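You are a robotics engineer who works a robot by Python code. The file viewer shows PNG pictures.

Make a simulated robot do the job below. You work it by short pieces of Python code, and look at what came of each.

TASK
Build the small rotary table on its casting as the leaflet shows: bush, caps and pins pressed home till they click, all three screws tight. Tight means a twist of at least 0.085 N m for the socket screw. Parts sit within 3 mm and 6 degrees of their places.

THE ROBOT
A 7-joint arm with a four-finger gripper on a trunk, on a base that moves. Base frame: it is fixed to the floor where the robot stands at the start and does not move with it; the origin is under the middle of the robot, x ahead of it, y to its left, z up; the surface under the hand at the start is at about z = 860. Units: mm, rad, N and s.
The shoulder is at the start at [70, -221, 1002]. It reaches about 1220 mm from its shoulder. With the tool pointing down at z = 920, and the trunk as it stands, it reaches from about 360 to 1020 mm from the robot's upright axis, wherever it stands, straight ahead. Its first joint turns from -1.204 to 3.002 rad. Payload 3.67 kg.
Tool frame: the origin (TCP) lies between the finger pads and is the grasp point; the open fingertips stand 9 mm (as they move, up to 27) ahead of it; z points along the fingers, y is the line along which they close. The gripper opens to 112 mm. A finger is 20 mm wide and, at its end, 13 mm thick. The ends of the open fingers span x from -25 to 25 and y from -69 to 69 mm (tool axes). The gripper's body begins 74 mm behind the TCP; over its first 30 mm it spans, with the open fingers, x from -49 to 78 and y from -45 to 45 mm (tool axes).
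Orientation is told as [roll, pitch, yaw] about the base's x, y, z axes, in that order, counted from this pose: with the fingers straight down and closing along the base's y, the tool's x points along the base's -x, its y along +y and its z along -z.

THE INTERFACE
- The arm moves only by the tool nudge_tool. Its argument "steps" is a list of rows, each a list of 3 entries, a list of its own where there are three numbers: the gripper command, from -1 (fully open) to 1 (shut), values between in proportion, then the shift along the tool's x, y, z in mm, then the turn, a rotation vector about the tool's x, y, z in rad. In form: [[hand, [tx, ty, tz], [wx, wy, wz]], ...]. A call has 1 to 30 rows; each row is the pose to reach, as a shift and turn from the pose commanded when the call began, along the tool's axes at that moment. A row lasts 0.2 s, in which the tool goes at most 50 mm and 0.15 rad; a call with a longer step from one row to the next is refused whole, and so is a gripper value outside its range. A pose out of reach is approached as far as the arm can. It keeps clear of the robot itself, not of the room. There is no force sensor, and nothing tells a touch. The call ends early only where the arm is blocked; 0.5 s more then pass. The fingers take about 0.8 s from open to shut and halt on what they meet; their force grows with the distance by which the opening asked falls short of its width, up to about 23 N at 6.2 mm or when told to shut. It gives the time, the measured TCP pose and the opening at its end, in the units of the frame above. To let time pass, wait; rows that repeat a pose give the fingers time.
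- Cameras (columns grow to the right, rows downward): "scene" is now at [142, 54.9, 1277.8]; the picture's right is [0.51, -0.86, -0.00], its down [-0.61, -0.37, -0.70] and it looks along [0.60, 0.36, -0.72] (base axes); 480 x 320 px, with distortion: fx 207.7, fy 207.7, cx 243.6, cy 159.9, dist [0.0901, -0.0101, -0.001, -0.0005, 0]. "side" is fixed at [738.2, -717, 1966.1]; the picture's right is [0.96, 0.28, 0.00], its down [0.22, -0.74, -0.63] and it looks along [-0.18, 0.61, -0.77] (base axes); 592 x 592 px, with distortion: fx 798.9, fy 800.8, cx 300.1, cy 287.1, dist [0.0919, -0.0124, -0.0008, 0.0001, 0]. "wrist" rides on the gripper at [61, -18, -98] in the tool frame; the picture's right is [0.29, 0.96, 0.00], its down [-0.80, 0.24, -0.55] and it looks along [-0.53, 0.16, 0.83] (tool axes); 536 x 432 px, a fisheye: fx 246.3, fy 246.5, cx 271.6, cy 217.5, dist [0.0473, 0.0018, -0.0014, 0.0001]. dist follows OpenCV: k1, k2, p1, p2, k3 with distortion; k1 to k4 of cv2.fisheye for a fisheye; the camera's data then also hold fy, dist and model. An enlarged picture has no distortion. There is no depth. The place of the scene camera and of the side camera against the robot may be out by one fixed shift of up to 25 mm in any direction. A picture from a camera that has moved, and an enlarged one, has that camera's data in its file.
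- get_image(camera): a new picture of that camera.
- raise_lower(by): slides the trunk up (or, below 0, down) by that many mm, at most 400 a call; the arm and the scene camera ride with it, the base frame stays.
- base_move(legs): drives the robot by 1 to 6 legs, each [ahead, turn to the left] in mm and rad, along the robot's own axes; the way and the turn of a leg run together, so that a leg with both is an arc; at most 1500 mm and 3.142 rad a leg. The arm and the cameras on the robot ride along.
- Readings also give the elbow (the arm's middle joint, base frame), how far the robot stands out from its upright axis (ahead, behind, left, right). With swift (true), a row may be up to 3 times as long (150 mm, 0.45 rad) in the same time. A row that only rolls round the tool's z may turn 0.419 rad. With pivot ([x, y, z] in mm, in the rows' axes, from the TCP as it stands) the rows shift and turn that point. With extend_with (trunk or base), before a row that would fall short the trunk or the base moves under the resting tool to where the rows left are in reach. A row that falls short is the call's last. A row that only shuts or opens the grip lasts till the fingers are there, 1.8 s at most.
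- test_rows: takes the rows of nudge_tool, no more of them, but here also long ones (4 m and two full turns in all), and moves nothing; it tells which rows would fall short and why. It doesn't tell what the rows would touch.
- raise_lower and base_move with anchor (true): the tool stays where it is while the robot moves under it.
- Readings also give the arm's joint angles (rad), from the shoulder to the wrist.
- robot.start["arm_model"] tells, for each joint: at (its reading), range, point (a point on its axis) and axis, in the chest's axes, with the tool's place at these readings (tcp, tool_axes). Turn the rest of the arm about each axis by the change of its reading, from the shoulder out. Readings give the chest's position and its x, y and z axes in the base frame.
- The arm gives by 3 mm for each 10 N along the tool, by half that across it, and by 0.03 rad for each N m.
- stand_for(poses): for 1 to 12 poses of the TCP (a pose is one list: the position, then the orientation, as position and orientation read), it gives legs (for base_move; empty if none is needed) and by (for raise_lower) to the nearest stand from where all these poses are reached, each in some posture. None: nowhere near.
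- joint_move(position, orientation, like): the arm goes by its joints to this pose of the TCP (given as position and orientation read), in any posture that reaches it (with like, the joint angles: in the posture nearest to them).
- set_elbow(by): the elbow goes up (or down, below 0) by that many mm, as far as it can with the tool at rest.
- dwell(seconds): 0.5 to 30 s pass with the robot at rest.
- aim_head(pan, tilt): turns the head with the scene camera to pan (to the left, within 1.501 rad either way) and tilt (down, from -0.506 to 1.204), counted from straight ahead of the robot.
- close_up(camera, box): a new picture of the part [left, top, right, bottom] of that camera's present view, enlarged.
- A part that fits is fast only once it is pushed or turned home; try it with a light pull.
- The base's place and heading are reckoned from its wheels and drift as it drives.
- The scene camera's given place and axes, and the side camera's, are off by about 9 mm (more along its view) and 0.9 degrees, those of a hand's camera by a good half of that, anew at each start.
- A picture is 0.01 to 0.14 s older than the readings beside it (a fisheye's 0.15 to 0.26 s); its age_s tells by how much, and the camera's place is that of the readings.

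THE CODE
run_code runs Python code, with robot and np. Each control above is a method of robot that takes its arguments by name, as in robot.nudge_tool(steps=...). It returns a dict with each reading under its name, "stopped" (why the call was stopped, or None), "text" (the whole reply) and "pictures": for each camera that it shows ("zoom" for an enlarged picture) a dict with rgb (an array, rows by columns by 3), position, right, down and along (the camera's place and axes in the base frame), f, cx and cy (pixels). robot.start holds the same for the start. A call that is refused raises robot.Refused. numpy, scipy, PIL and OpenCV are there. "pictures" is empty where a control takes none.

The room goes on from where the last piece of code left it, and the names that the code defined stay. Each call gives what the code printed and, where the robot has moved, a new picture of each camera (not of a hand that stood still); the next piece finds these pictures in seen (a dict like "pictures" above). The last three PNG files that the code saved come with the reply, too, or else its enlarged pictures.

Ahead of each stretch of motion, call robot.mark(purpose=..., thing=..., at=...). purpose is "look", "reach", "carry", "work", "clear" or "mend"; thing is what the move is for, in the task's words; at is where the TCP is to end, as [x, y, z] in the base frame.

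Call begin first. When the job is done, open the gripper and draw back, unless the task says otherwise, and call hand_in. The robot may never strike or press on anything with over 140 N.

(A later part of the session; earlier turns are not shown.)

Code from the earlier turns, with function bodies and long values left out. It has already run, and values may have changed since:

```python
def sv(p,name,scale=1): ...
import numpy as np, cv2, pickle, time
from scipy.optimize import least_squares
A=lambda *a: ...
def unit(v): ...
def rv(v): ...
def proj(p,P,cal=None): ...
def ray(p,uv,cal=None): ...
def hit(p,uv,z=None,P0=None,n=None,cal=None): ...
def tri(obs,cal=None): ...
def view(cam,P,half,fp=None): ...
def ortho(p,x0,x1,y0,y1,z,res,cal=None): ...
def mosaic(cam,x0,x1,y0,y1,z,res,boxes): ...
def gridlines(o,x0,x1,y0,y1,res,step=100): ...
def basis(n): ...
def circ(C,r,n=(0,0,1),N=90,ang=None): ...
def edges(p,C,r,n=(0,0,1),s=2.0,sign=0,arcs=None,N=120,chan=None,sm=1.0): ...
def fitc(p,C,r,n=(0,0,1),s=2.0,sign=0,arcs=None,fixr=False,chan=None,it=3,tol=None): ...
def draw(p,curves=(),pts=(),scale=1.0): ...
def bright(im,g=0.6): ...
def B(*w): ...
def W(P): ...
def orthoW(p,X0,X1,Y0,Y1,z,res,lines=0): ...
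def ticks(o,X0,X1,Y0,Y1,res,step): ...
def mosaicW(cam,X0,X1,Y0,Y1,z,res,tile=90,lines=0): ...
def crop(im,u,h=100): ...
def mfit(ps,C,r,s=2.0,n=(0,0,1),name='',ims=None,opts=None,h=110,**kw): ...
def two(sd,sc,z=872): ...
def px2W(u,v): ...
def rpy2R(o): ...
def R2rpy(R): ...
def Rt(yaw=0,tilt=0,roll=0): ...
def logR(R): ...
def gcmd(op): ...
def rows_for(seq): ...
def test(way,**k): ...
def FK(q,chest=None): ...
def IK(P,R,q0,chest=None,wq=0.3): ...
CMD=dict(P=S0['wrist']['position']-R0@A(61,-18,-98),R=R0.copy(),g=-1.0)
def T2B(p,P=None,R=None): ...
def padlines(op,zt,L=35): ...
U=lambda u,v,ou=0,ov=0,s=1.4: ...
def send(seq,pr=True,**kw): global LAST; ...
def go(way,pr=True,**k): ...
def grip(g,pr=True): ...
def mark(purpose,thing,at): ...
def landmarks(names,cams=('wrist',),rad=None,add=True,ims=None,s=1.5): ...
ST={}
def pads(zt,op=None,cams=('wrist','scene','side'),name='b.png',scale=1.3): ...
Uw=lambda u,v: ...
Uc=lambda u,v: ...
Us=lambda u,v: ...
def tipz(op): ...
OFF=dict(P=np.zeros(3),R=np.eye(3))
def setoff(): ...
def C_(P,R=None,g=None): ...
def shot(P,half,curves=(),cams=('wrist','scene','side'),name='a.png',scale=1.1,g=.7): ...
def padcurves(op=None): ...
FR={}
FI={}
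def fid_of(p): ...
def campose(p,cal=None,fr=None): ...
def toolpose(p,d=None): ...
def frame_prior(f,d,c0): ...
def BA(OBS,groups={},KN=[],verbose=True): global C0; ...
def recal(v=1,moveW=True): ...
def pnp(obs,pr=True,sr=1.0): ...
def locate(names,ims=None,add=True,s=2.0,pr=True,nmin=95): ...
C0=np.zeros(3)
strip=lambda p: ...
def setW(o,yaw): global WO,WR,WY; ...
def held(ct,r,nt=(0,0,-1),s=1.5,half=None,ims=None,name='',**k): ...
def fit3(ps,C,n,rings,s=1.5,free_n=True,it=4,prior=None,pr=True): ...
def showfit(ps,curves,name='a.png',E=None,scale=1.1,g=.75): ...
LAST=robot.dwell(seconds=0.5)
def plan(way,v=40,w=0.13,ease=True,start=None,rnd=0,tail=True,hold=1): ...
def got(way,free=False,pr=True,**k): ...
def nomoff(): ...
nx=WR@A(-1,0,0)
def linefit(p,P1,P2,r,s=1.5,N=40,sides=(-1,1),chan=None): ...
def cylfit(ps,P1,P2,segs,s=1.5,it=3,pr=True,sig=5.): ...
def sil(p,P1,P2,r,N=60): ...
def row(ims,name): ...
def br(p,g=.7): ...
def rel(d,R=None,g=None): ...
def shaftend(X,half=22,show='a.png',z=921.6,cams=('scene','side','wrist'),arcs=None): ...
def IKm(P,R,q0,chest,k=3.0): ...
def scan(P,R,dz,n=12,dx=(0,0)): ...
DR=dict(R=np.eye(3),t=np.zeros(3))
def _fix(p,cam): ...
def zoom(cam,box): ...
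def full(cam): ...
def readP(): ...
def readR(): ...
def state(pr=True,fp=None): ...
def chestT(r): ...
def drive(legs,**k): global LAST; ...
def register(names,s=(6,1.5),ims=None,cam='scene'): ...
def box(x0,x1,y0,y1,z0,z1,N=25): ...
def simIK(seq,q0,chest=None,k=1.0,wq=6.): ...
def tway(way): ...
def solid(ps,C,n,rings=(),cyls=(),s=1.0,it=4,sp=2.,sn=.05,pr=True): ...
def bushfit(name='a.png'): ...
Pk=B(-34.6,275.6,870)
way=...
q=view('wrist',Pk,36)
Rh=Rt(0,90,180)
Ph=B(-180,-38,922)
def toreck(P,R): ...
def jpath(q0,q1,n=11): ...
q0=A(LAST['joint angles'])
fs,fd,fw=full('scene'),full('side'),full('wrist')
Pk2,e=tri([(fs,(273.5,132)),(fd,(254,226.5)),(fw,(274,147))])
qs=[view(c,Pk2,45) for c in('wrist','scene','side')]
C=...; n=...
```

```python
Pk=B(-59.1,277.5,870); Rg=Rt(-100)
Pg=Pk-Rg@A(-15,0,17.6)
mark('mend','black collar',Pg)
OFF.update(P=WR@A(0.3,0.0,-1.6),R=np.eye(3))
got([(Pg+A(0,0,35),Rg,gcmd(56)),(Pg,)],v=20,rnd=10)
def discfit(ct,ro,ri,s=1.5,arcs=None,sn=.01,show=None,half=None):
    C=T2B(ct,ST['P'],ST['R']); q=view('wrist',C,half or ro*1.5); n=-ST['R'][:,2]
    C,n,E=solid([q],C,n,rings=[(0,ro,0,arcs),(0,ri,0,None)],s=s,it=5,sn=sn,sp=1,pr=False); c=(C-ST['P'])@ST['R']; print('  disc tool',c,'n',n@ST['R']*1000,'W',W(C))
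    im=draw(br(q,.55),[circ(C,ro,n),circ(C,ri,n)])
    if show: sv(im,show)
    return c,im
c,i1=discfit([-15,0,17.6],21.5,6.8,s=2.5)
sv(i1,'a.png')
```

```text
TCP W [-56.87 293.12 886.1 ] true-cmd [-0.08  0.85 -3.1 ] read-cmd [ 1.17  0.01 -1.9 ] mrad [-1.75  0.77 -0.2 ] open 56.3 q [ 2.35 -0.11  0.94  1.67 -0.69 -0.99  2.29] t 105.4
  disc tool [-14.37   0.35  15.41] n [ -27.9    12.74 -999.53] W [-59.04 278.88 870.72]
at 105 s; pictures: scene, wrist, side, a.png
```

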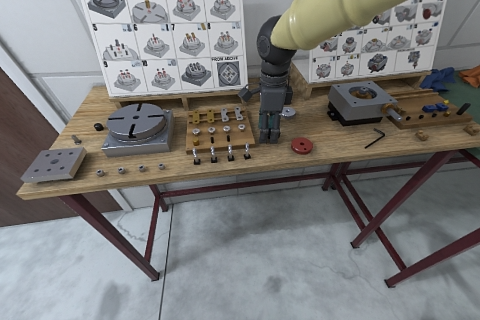

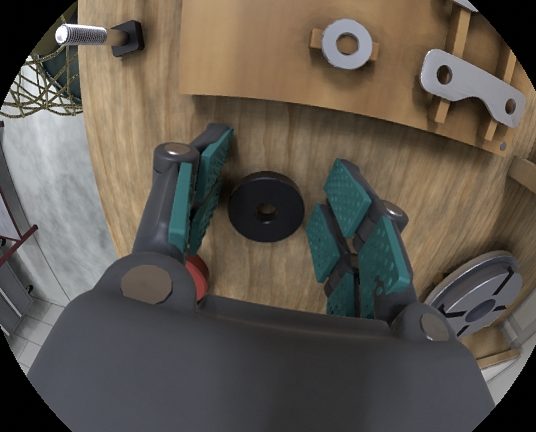

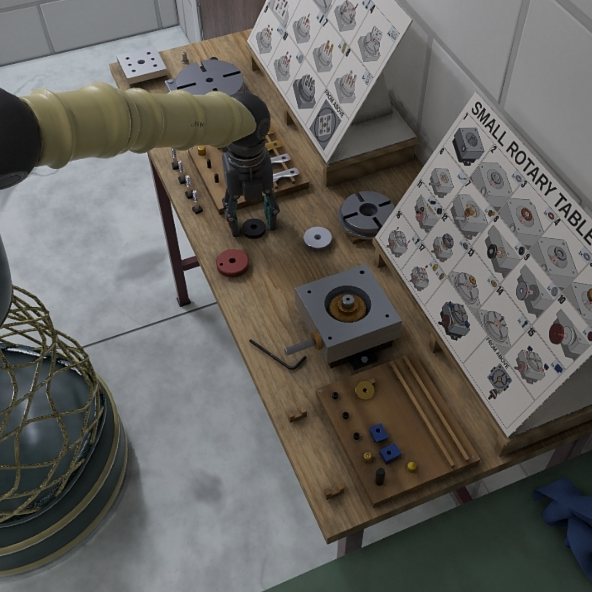

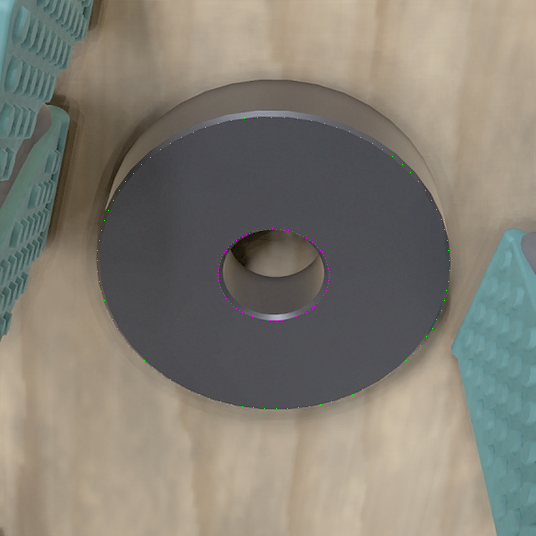

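```python
go([rel([0.3,0,1.4],None,gcmd(49))],v=2,tail=False,hold=0,pr=False)
grip(gcmd(30))
c0,i0=discfit([-14.6,0,17.3],21.5,6.8,sn=.003)
go([rel([0,0,12])],v=6)
c1,i1=discfit(c0,21.5,6.8,sn=.003)
LAST=robot.dwell(seconds=0.6); state()
c2,i2=discfit(c1,21.5,6.8,sn=.003)
row([i0,i1,i2],'a.png')
```

```text
TCP W [-54.45 291.71 888.11] true-cmd [ 2.04 -0.57 -2.49] read-cmd [ 2.58 -0.9  -2.7 ] mrad [-1.75  0.25  0.38] open 42.4 q [ 2.35 -0.11  0.94  1.67 -0.69 -0.99  2.29] t 106.7
  disc tool [-14.85   0.08  18.29] n [  -3.04    6.19 -999.98] W [-56.95 277.03 869.84]
TCP W [-56.96 292.41 900.96] true-cmd [-0.47  0.14 -1.64] read-cmd [ 2.02 -0.17 -2.1 ] mrad [ 0.61  0.3  -0.34] open 42.4 q [ 2.36 -0.1   0.95  1.67 -0.67 -1.01  2.28] t 108.1
  disc tool [-14.86   0.12  18.29] n [  -2.06    3.99 -999.99] W [-59.44 277.77 882.66]
TCP W [-56.99 292.35 901.05] true-cmd [-0.49  0.08 -1.55] read-cmd [ 1.96 -0.25 -2.  ] mrad [ 0.75 -0.18 -0.46] open 42.4 q [ 2.36 -0.1   0.95  1.67 -0.67 -1.01  2.28] t 108.7
  disc tool [-14.84   0.1   18.25] n [  -2.73    4.4  -999.99] W [-59.47 277.73 882.79]
at 109 s; pictures: scene, wrist, side, a.png
```

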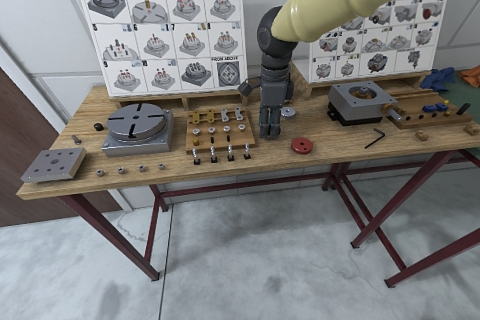

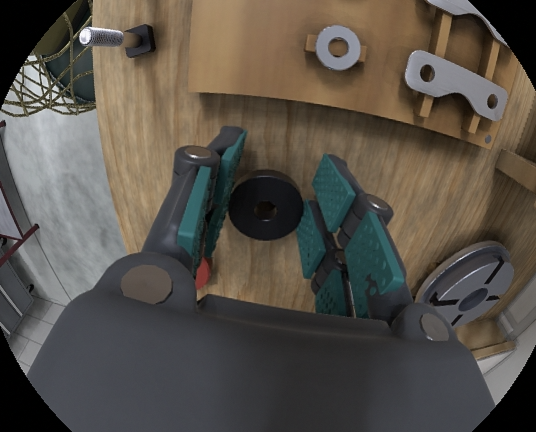

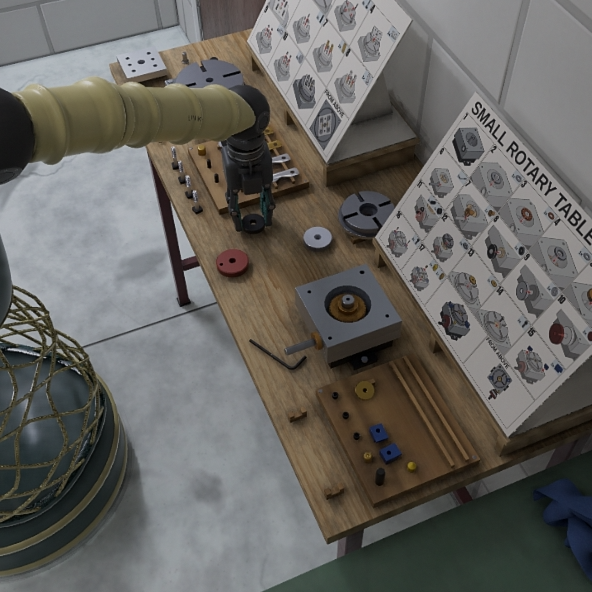

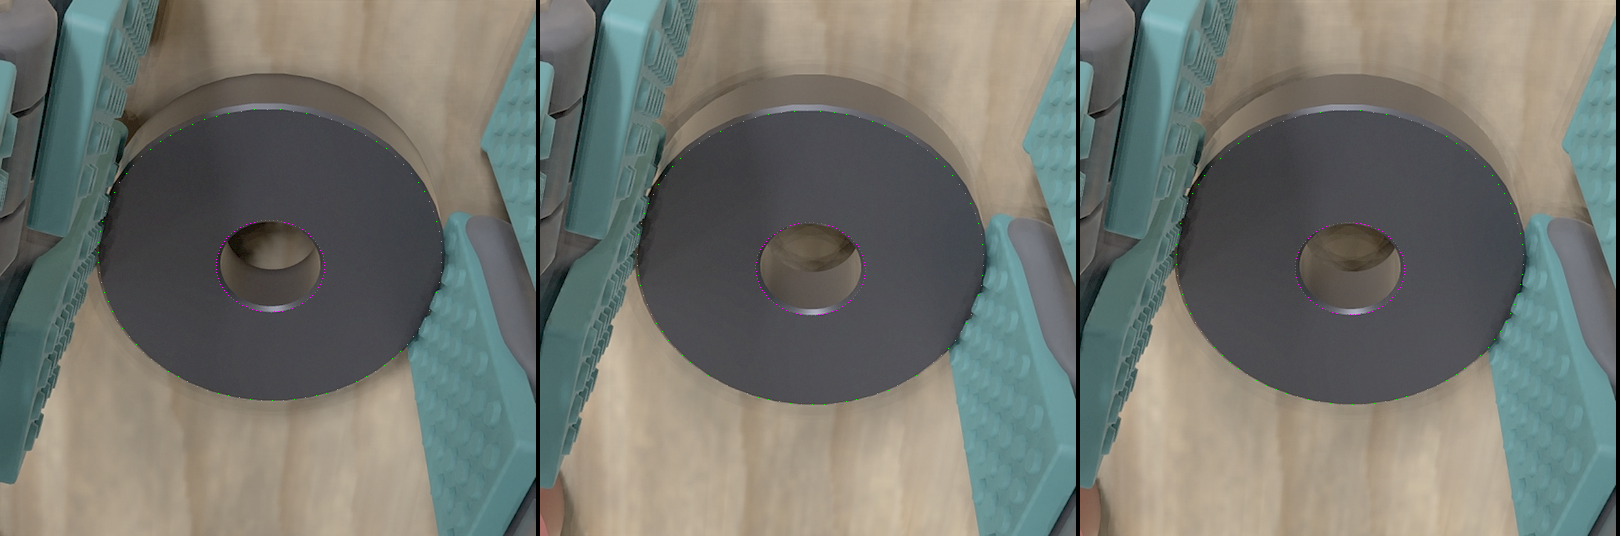

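```python
def swing(q1,pts,n=14,q0=None,R1=None):
    "orientations from a joint blend, positions along the given points; gives a way"
    q0=A(LAST['joint angles']) if q0 is None else q0; way=[]
    pts=A(pts); L=np.r_[0,np.cumsum(np.linalg.norm(np.diff(pts,axis=0),axis=1))]
    Ra=DR['R']@FK(q0)[1]; Rz=DR['R']@FK(q1)[1]; e0=logR(Ra.T@CMD['R']); e1=logR(Rz.T@R1)
    for s in np.arange(1,n+1)/n:
        R=DR['R']@FK(q0+s*(q1-q0))[1]@rv((1-s)*e0+s*e1)
        way.append((A([np.interp(s*L[-1],L,pts[:,k]) for k in range(3)]),R))
    return way
Rh=Rt(0,90,180); END=B(-124.6,-37.7,921.6); ck=c2
Ph=END-WR@A(10+16,0,0)-Rh@ck; print(W(Ph))
q1,e=IK(*toreck(Ph,Rh),A([2.1,0.8,0.75,2.24,-0.65,0.75,2.4]),wq=3); print(q1)
up=ST['P']+A(0,0,35)
way=[(up,CMD['R'])]+swing(q1,[up,B(-110,230,975),B(-185,60,965),B(-190,-30,940)],R1=Rh)+[(Ph,Rh)]
print(tway(way))
s=simIK(plan(way,v=35,w=.12,rnd=12),LAST['joint angles'])
for q,e in s[::2]: print(q,round(e,1))
sv(np.zeros((8,8,3),np.uint8),'a.png')
```

```text
[-168.85  -37.6   936.44]
[ 2.13  0.85  0.74  2.25 -0.64  0.73  2.41]
every row is in reach
[ 2.37 -0.1   0.96  1.66 -0.67 -1.03  2.27] 0.0
[ 2.4   0.01  0.98  1.73 -0.66 -0.96  2.29] 0.0
[ 2.42  0.17  0.97  1.87 -0.66 -0.77  2.34] 0.0
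[ 2.43  0.32  0.93  1.99 -0.67 -0.57  2.38] 0.0
[ 2.42  0.46  0.87  2.08 -0.69 -0.35  2.4 ] 0.0
[ 2.42  0.57  0.8   2.17 -0.7  -0.14  2.41] 0.0
[ 2.41  0.68  0.73  2.24 -0.68  0.07  2.41] 0.0
[ 2.37  0.77  0.68  2.28 -0.66  0.28  2.39] 0.0
[ 2.28  0.84  0.68  2.3  -0.65  0.49  2.38] 0.0
[ 2.18  0.88  0.71  2.3  -0.63  0.71  2.39] 0.0
[ 2.14  0.86  0.73  2.26 -0.64  0.73  2.41] 0.0
[ 2.13  0.86  0.74  2.25 -0.64  0.73  2.41] 0.0
at 109 s; pictures: scene, wrist, side, a.png
```

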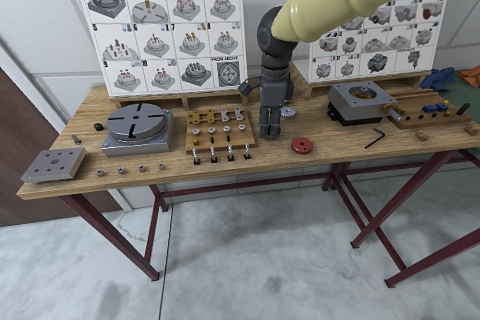

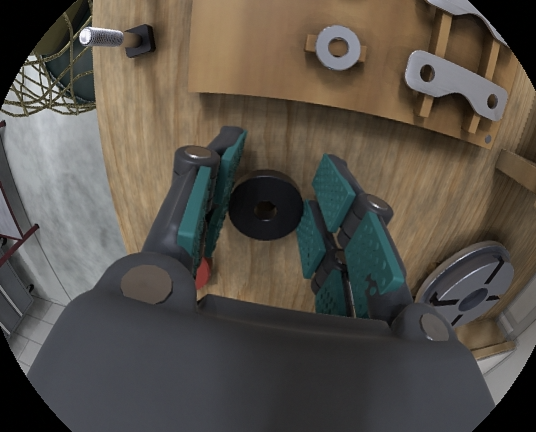

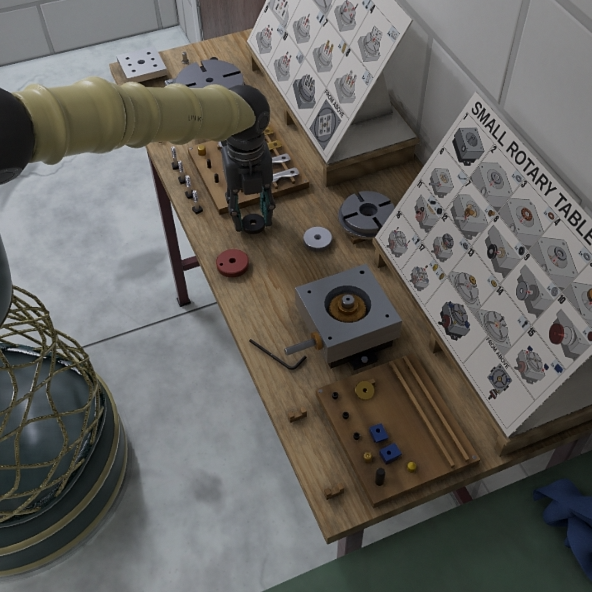

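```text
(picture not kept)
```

```python
qs=[view('scene',B(-100,-38,921),38),view('side',B(-100,-38,921),38)]
C,n,E=solid(qs,END,-nx,rings=[(0,4.8,0,None),(1,4.8,0,None),(0,14.5,49.6,None),(1,14.5,49.6,None)],cyls=[(0,3,38,6),(1,3,42,6)],s=1.5,it=5,sn=.01)
END=C.copy(); row([draw(br(x),[circ(C,4.8,n),sil(x,C,C+45*n,6),circ(C+49.6*n,14.5,n)],scale=1.1) for x in qs],'b.png')
mark('carry','black collar',Ph+WR@A(66,0,0))
OFF.update(P=WR@A(0.3,0.0,-1.6),R=np.eye(3))
got(way,v=35,w=.12,rnd=12)
def lochor(add=False):
    ims=[]; obs=locate(['h_fl','h_fr','h_bl','h_br','post','riv1','cl1','red'],ims,nmin=80,add=add,s=2.5); return ims
ims=lochor()
c,i1=discfit(ck,21.5,6.8,sn=.003)
C=T2B(c,ST['P'],ST['R']); n=ST['R'][:,2]
ps=shot(C+8*n,42,[circ(C,21.5,n),circ(C+10*n,21.5,n),circ(END,4.8,nx),circ(C,6.8,n)],g=.6)
```

```text
solid W [-124.5   -37.63  921.52] n [999.99   2.57   3.63] inl 0.70
TCP W [-169.8   -36.57  936.32] true-cmd [-0.65  1.03 -1.72] read-cmd [ 0.37  1.12 -2.05] mrad [-2.89  5.37 -0.52] open 42.4 q [ 2.19  0.82  0.67  2.25 -0.66  0.76  2.46] t 113.6
   located by ['h_fl', 'h_bl']
TCP W [-169.49  -36.44  935.24] true-cmd [-0.35  1.16 -2.81] read-cmd [ 0.37  1.12 -2.05] mrad [-3.94  3.19  1.32] open 42.4 q [ 2.19  0.82  0.67  2.25 -0.66  0.76  2.46] t 113.6
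   pnp px [0.6, 0.4]
  disc tool [-14.9    0.16  18.38] n [    0.74    -0.59 -1000.  ] W [-151.16  -36.64  920.28]
at 114 s; pictures: scene, wrist, side, b.png, a.png
```

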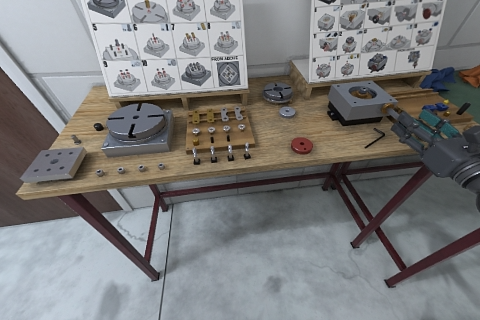

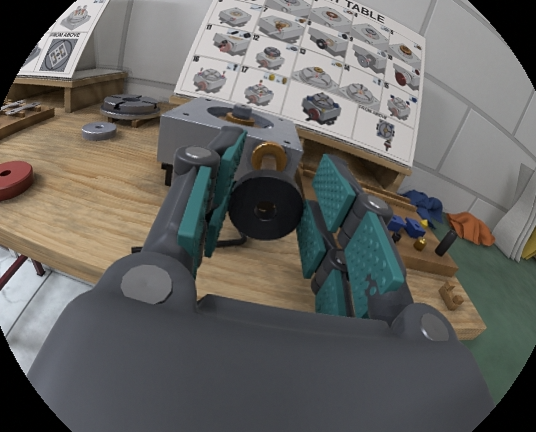

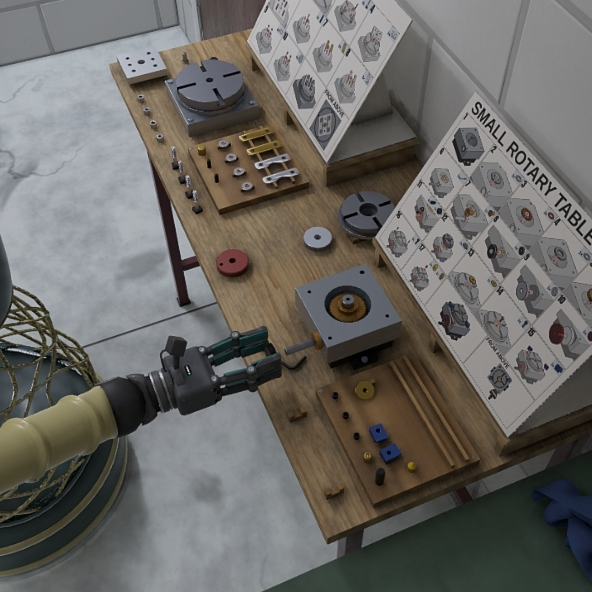

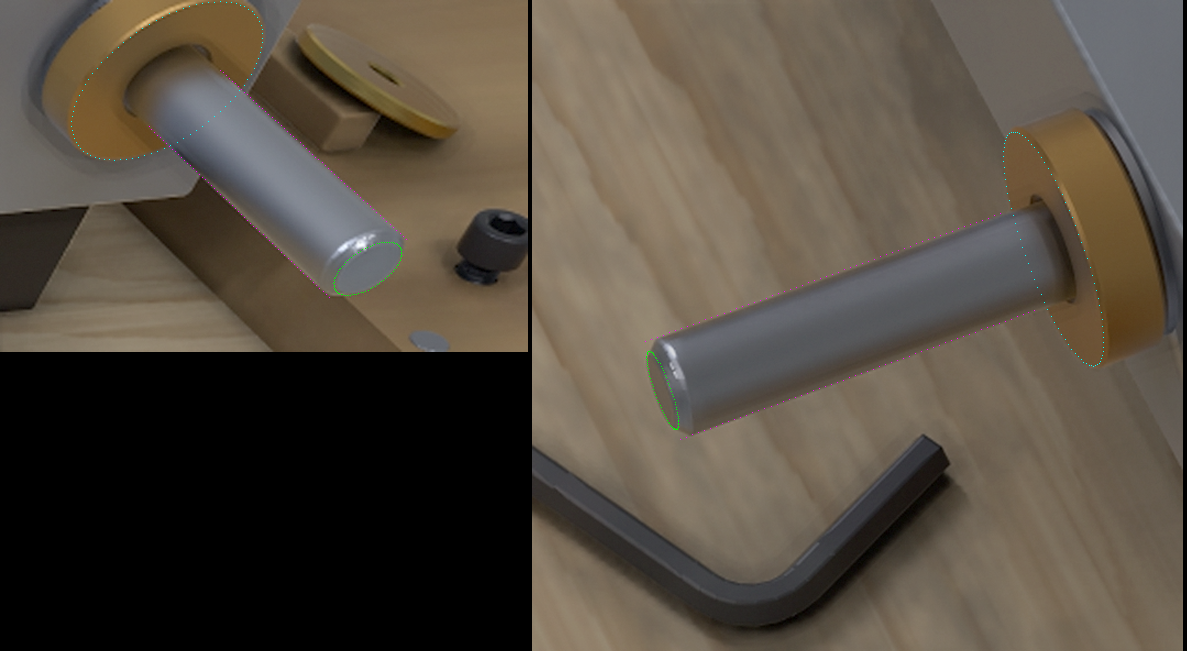

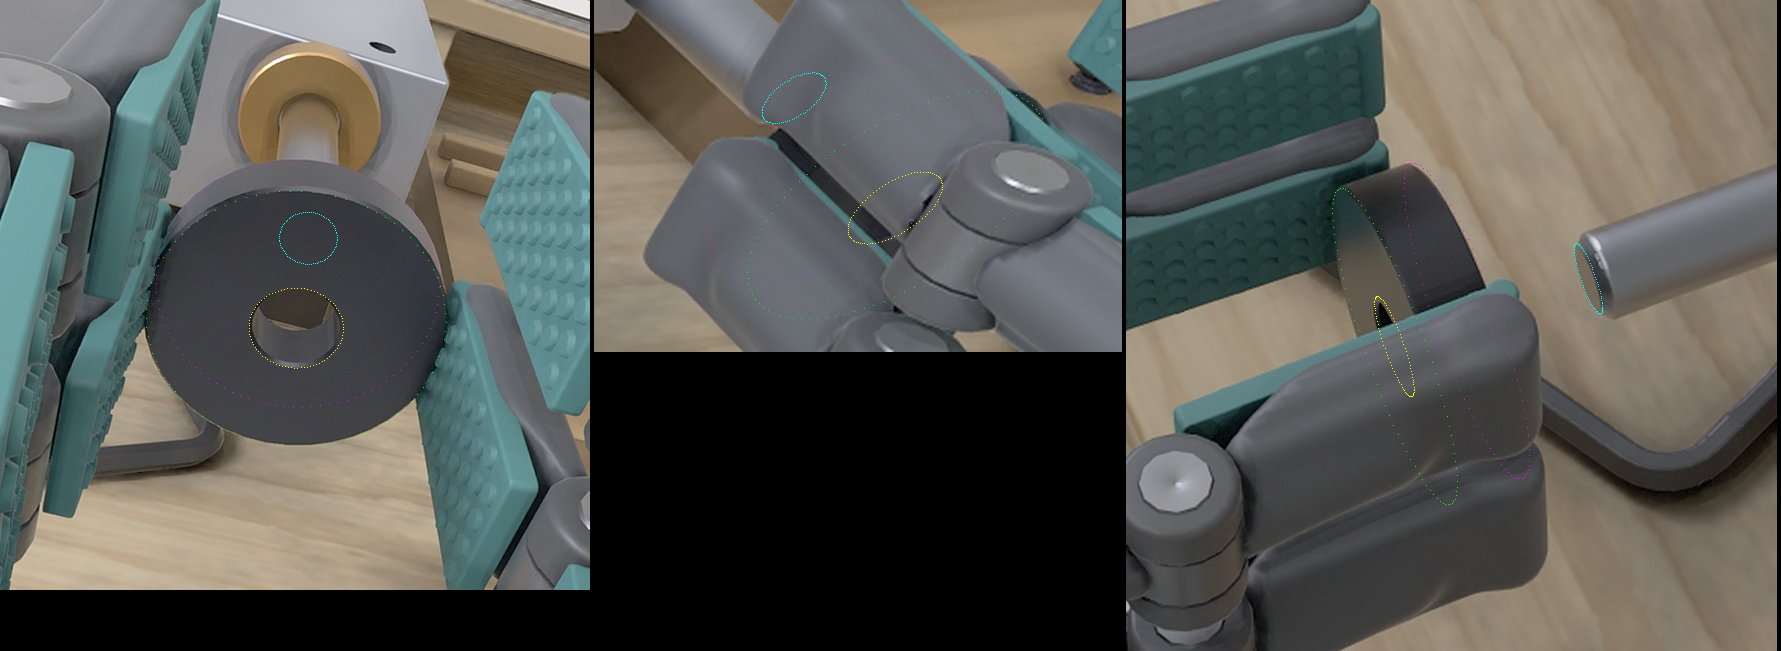

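```python
lib12=r'''
def ringres(p,uv,C,r,n):
    cc=proj(p,circ(C,r,n,360)); j=np.linalg.norm(uv[:,None]-cc[None],axis=2).argmin(1); tg=unit(cc[(j+1)%360]-cc[j-1]); d=uv-cc[j]
    return (d[:,0]*tg[:,1]-d[:,1]*tg[:,0])*np.linalg.norm(C-campose(p)[1])/p['f']
def locring(rings,names=('h_fl','h_fr','h_bl','h_br','post','riv1','cl1','red'),s=2.0,pr=True,ims=None,extra=None):
    "hand pose from holes and known rings (C,r,n,arcs)"
    obs=locate(list(names),nmin=80,add=False,s=2.5,pr=False); f=ST['fid']
    ps=[view('wrist',g[0],g[1]*1.5+3,ST['fp']) for g in rings]
    for it in range(4):
        E=[edges(p,g[0],g[1],g[2],s,0,g[3])[0] for p,g in zip(ps,rings)]
        def res(d):
            FR[f]=d; r=[frame_prior(f,d,C0)]
            for X,p,uv in obs: r.append((proj(p,X)-uv)/np.hypot(.25,p['f']*.08/np.linalg.norm(X-p['position'])))
            for p,g,uv in zip(ps,rings,E):
                if len(uv): r.append(ringres(p,uv,*g[:3])/.15)
            return np.concatenate(r)
        o=least_squares(res,FR[f],loss='cauchy',f_scale=4 if it==0 else 1.5,x_scale=[.001]*3+[1]*3); FR[f]=o.x; s=max(s*.55,.35)
    state(pr)
    if pr: print('   holes px',[round(float(np.linalg.norm(proj(p,X)-uv)),1) for X,p,uv in obs],'ring inl',[round(float(np.mean(abs(ringres(p,uv,*g[:3]))<.1)),2) for p,g,uv in zip(ps,rings,E) if len(uv)])
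    if ims is not None: ims+=[draw(br(p,.6),[circ(*g[:3])]) for p,g in zip(ps,rings)]
'''
open('lib12.py','w').write(lib12); exec(lib12)
FL=(B(-75.0,-37.55,921.75),14.5,nx,[(330,210)])
def discstate(ct,ro,ri,th,rings,name='a.png'):
    ims=[]; locring(rings,ims=ims)
    c,i1=discfit(ct,ro,ri,sn=.003); C=T2B(c,ST['P'],ST['R']); n=ST['R'][:,2]
    q=view('side',C+th/2*n,ro+12); 
    C2,n2,E=solid([q],C,n,rings=[(0,ro,0,[(60,150)]),(0,ro+.5,th-.5,[(60,150)])],s=1.0,it=4,sn=.002,sp=.3,pr=False)
    print('  front hole W',W(C+th*n),'side says shift',(C2-C)@WR,'shaft',W(END))
    row(ims[:1]+[i1,draw(br(q,.6),[circ(C,ro,n),circ(C+(th-.5)*n,ro+.5,n),circ(END,4.8,nx)])],name); return c,C+th*n
ck,Fh=discstate(ck,21.5,6.8,10,[FL])
d=W(END)-W(Fh); print(d)
go([rel([d[0]-9,d[1],d[2]]),rel([d[0]-2.5,d[1],d[2]])],v=3.5)
ck,Fh=discstate(ck,21.5,6.8,10,[FL])
```

```text
TCP W [-168.15  -37.17  934.5 ] true-cmd [ 1.    0.43 -3.54] read-cmd [ 0.37  1.12 -2.05] mrad [-3.53  4.56 -0.  ] open 42.4 q [ 2.19  0.82  0.67  2.25 -0.66  0.76  2.46] t 113.6
   holes px [10.0] ring inl [0.65]
  disc tool [-14.87   0.16  18.34] n [    0.19    -0.56 -1000.  ] W [-149.87  -37.38  919.55]
  front hole W [-139.87  -37.38  919.5 ] side says shift [0.05 0.26 0.17] shaft [-124.5   -37.63  921.52]
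[15.37 -0.25  2.02]
TCP W [-157.83  -36.79  937.71] true-cmd [-1.55  1.06 -2.36] read-cmd [ 1.22 -0.27 -1.27] mrad [-4.01  5.73  1.2 ] open 42.4 q [ 2.18  0.8   0.69  2.23 -0.65  0.76  2.47] t 114.9
TCP W [-154.35  -37.54  936.28] true-cmd [ 1.93  0.31 -3.79] read-cmd [ 1.22 -0.27 -1.27] mrad [-3.33  4.13  0.32] open 42.4 q [ 2.18  0.8   0.69  2.23 -0.65  0.76  2.47] t 114.9
   holes px [8.9] ring inl [0.61]
  disc tool [-14.86   0.1   18.31] n [   -1.31     2.39 -1000.  ] W [-136.1   -37.69  921.35]
  front hole W [-126.1   -37.69  921.31] side says shift [0.01 0.08 0.04] shaft [-124.5   -37.63  921.52]
at 115 s; pictures: scene, wrist, side, a.png
```

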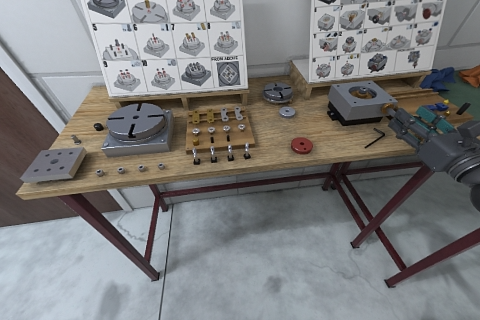

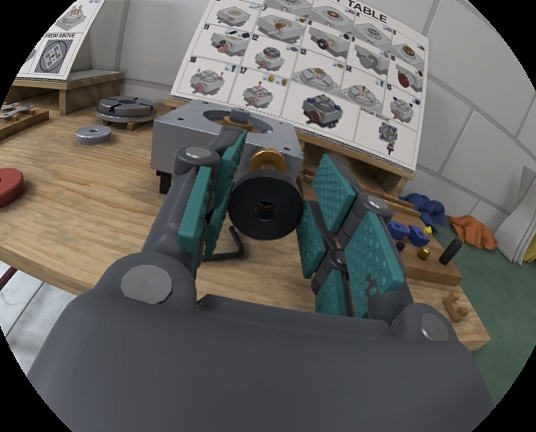

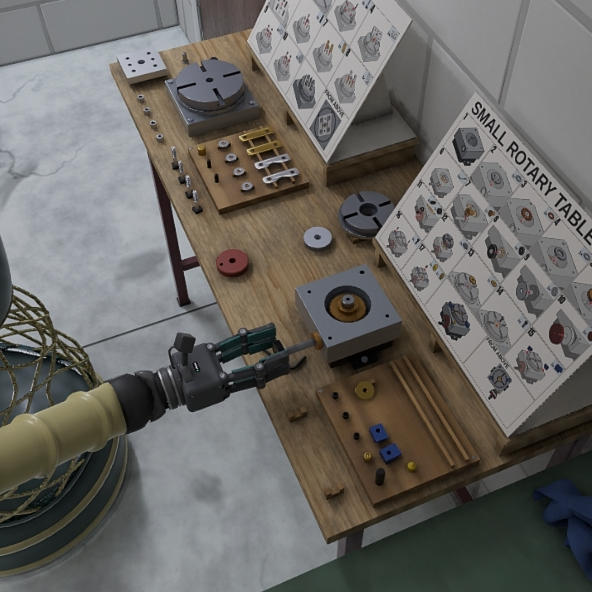

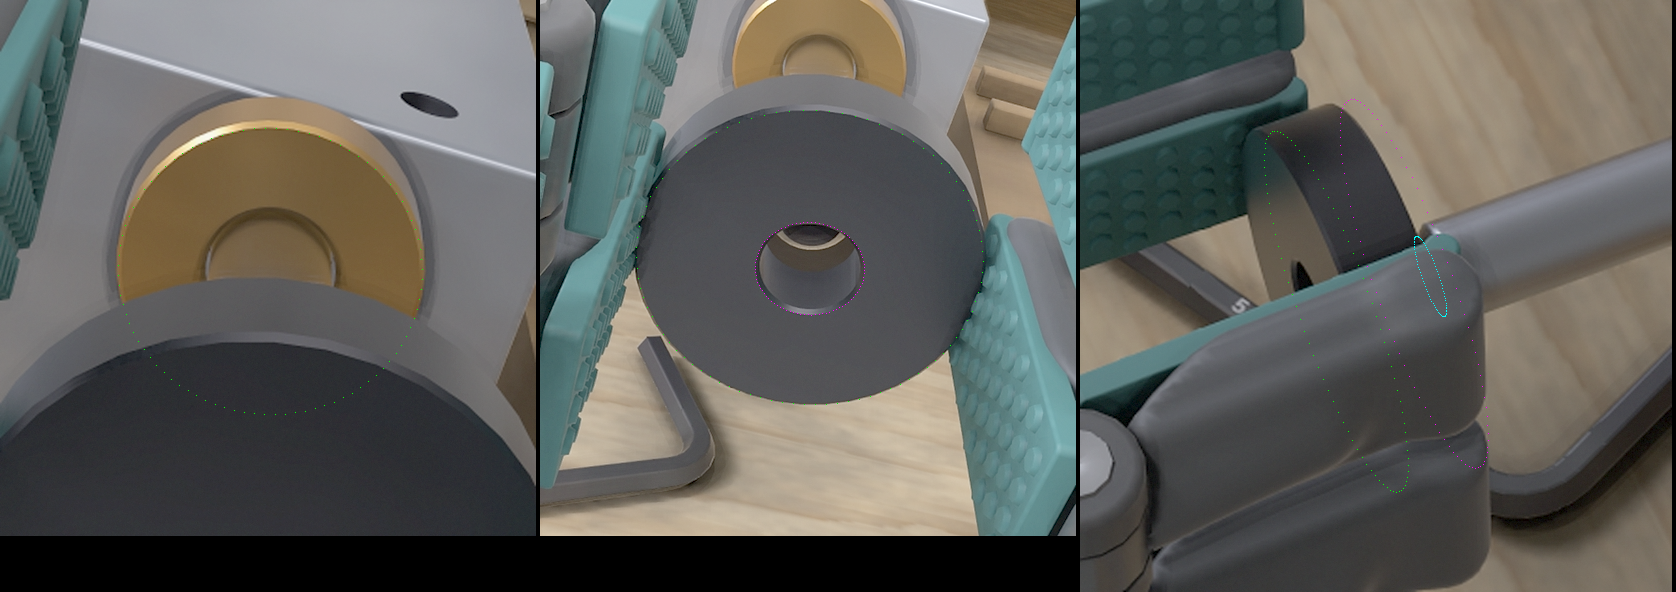

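```python
lib13=r'''
def horstate(ct,ro,ri,th,tgt,ch=.5,name='a.png',s0=3.0,names=('h_fl','h_fr','h_bl','h_br','post','riv1','cl1'),fitdisc=True):
    "level hand: pose from holes, the centre of the ring tgt=(C,r,arcs) and the side view of the held disc"
    obs=locate(list(names),nmin=70,add=False,s=3,pr=False); f=ST['fid']; FI[f]['free']=False
    if fitdisc: ct,i1=discfit(ct,ro,ri,sn=.003)
    else: i1=np.zeros((8,8,3),np.uint8)
    i2=[]
    if tgt is not None:
        p=view('wrist',tgt[0],tgt[1]*1.5+3,ST['fp']); g=fitc(p,tgt[0],tgt[1],nx,s=1.5,arcs=tgt[2])
        if g: obs.append((tgt[0],p,g['px'])); print('  ring r',round(g['r'],2),g['n']); i2=[draw(br(p,.6),[circ(g['C'],g['r'],nx)],[g['uv']])]
    pnp(obs,False)
    def pose(): P,R=toolpose(FI[f]['p']); return P+R@ct,R[:,2]
    C,n=pose(); q=view('side',C+th/2*n,ro+12); s=s0; rr=ro+ch
    for it in range(5):
        C,n=pose(); e1=edges(q,C+(th-ch)*n,rr,n,s,0,[(45,110)],N=240)[0]; e2=linefit(q,C+1.5*n,C+(th-1.5)*n,rr,s,N=20,sides=(1,-1))
        R_,t_=campose(q); e2=np.array([u for u in e2 if W(hit(q,u,z=C[2]))[1]>W(C)[1]])
        def res(d):
            FR[f]=d; C,n=pose(); r=[frame_prior(f,d,C0)]
            for X,p,uv in obs: r.append((proj(p,X)-uv)/np.hypot(.4,p['f']*.08/np.linalg.norm(X-p['position'])))
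            if len(e1): r.append(ringres(q,e1,C+(th-ch)*n,rr,n)/.35)
            if len(e2): t,dd=ray(q,e2); r.append((abs(unit(np.cross(dd,n))@(C-t))-rr)/.35)
            return np.concatenate(r)
        o=least_squares(res,FR[f],loss='cauchy',f_scale=5 if it==0 else 1.5,x_scale=[.001]*3+[1]*3); FR[f]=o.x; s=max(s*.55,.5)
    state(); C,n=pose()
    print('   px',[round(float(np.linalg.norm(proj(p,X)-uv)),1) for X,p,uv in obs],'front hole W',W(C+th*n),'to shaft',W(END)-W(C+th*n))
    row(i2+[i1,draw(br(q,.6),[circ(C,ro,n),circ(C+(th-ch)*n,rr,n),circ(END,4.8,nx),sil(q,C,C+th*n,rr,20)],[e1])],name); return ct,C+th*n
'''
open('lib13.py','w').write(lib13); exec(lib13)
FR[ST['fid']]=np.zeros(6)
FLG=(B(-75.0,-37.55,921.75),14.5,[(0,180)])
ck,Fh=horstate(ck,21.5,6.8,10,FLG)
```

```text
disc tool [-14.78   0.13  18.15] n [   -1.65     2.3  -1000.  ] W [-139.23  -37.19  922.57]
  ring r 14.46 55
TCP W [-156.77  -37.42  937.05] true-cmd [-0.49  0.43 -3.02] read-cmd [ 1.22 -0.27 -1.27] mrad [-3.59  4.8   0.44] open 42.4 q [ 2.18  0.8   0.69  2.23 -0.65  0.76  2.47] t 114.9
   px [5.2, 0.3, 0.4] front hole W [-128.68  -37.58  922.13] to shaft [ 4.18 -0.05 -0.6 ]
at 115 s; pictures: a.png
```

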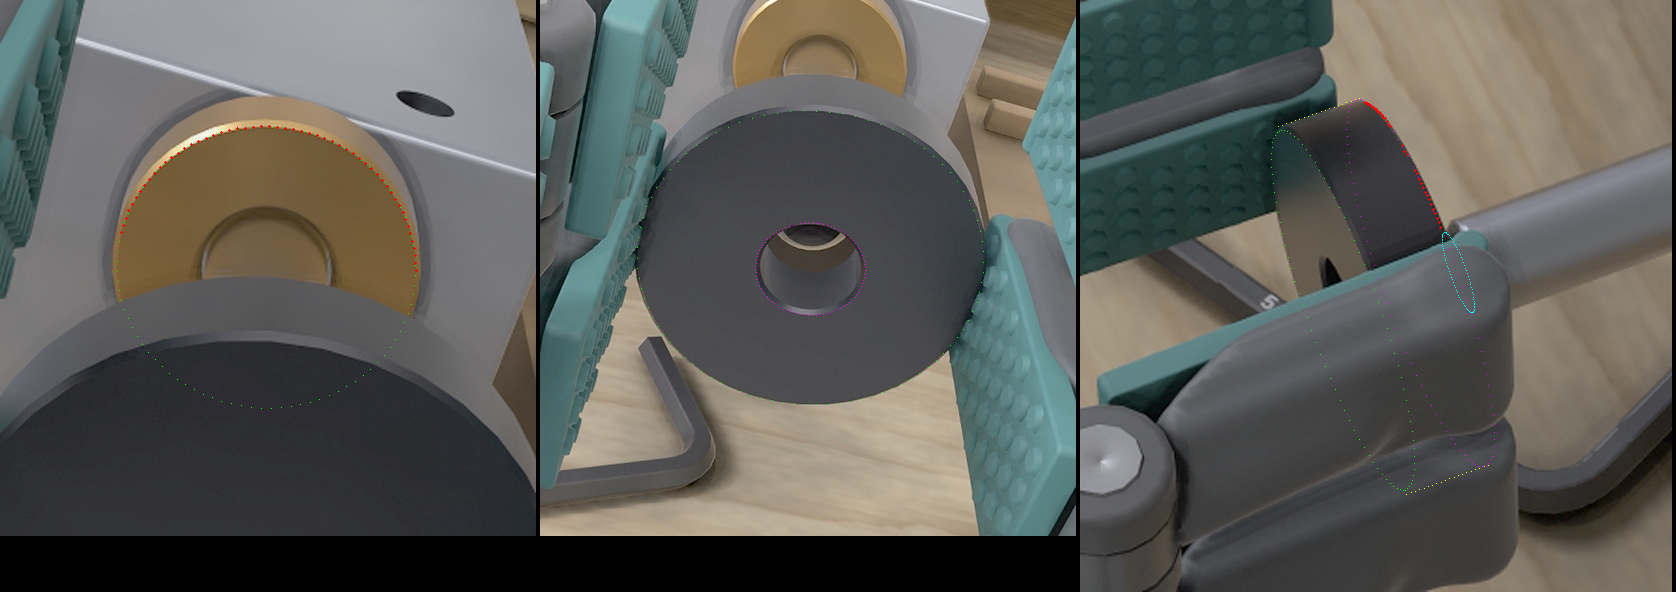

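```python
go([rel([2,0,-0.5]),rel([9,0,-0.5])],v=2,tail=False,hold=0,pr=False)
go([rel([8,0,0])],v=4)
ck2,Fh=horstate(ck,21.5,6.8,10,FLG)
```

```text
TCP W [-141.06  -37.95  936.67] true-cmd [-1.78 -0.1  -2.9 ] read-cmd [ 0.73  0.84 -3.97] mrad [-2.53  3.86  0.88] open 42.4 q [ 2.16  0.76  0.7   2.2  -0.64  0.76  2.49] t 117.2
  disc tool [-14.85   0.11  18.3 ] n [   -0.5      2.98 -1000.  ] W [-123.13  -37.71  921.39]
  ring r 14.48 56
TCP W [-141.1   -37.64  936.21] true-cmd [-1.82  0.21 -3.35] read-cmd [ 0.73  0.84 -3.97] mrad [-2.17  3.14  2.89] open 42.4 q [ 2.16  0.76  0.7   2.2  -0.64  0.76  2.49] t 117.2
   px [1.1, 0.5, 0.8, 0.1, 1.0, 2.5] front hole W [-112.84  -37.71  921.28] to shaft [-11.66   0.08   0.25]
at 117 s; pictures: scene, wrist, side, a.png
```

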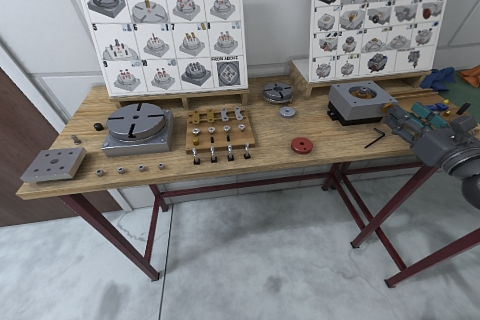

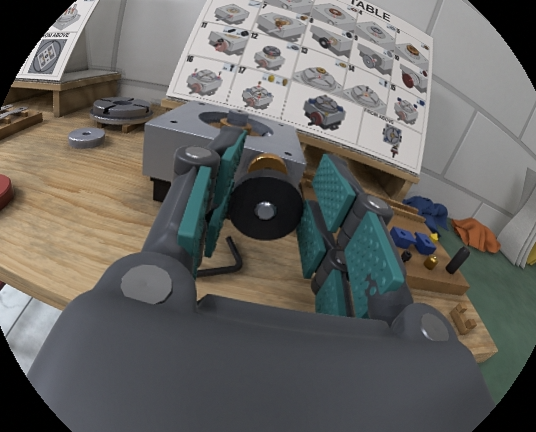

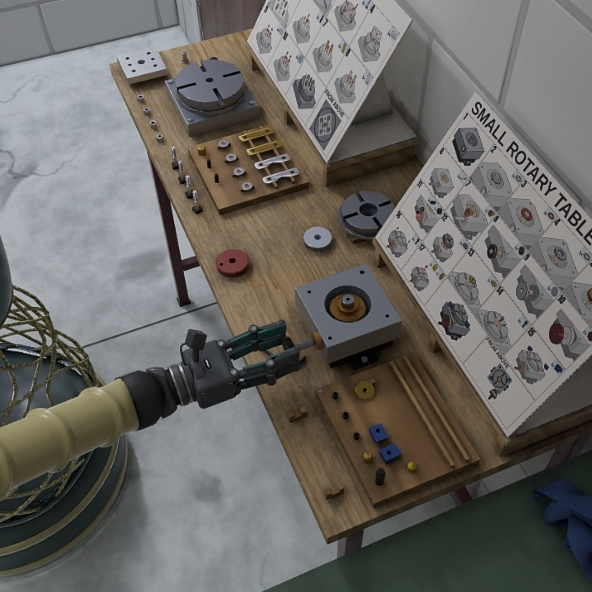

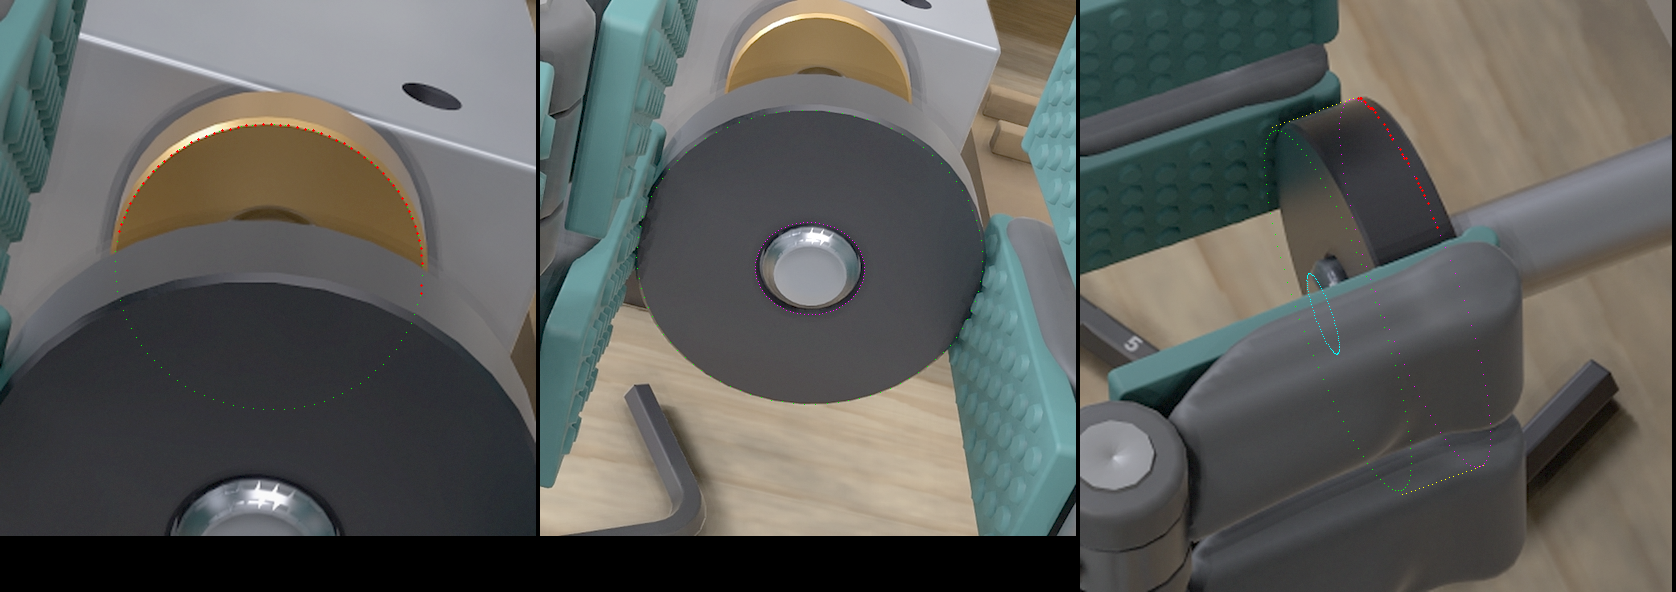

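```python
go([rel([37.7,0,0.3])],v=10)
locate(['h_fl','h_fr','h_bl','h_br','post','riv1','cl1'],nmin=70,add=False,s=3); FI[ST['fid']]['free']=False
c,i1=discfit(ck,21.5,6.8,sn=.003)
q=view('side',B(-80,-38,921.6),34)
row([i1,draw(br(q,.6),[circ(B(-85,-37.6,921.5),21.5,nx),circ(B(-75.5,-37.6,921.5),22,nx),circ(END,4.8,nx)])],'a.png')
```

```text
TCP W [-103.05  -36.75  936.25] true-cmd [-1.47  1.1  -3.61] read-cmd [-0.99 -0.45 -3.07] mrad [-1.69  4.85 -0.19] open 42.4 q [ 2.13  0.7   0.73  2.13 -0.61  0.76  2.5 ] t 118.7
   located by ['h_fl', 'h_fr', 'h_bl', 'h_br', 'post', 'cl1']
TCP W [-103.55  -37.32  936.97] true-cmd [-1.97  0.53 -2.9 ] read-cmd [-0.99 -0.45 -3.07] mrad [-1.89  4.72  1.88] open 42.4 q [ 2.13  0.7   0.73  2.13 -0.61  0.76  2.5 ] t 118.7
   pnp px [0.2, 0.4, 0.4, 0.4, 0.0, 0.1]
  disc tool [-14.69   0.07  17.78] n [   -1.93     1.76 -1000.  ] W [-85.84 -37.39 922.19]
at 119 s; pictures: scene, wrist, side, a.png
```

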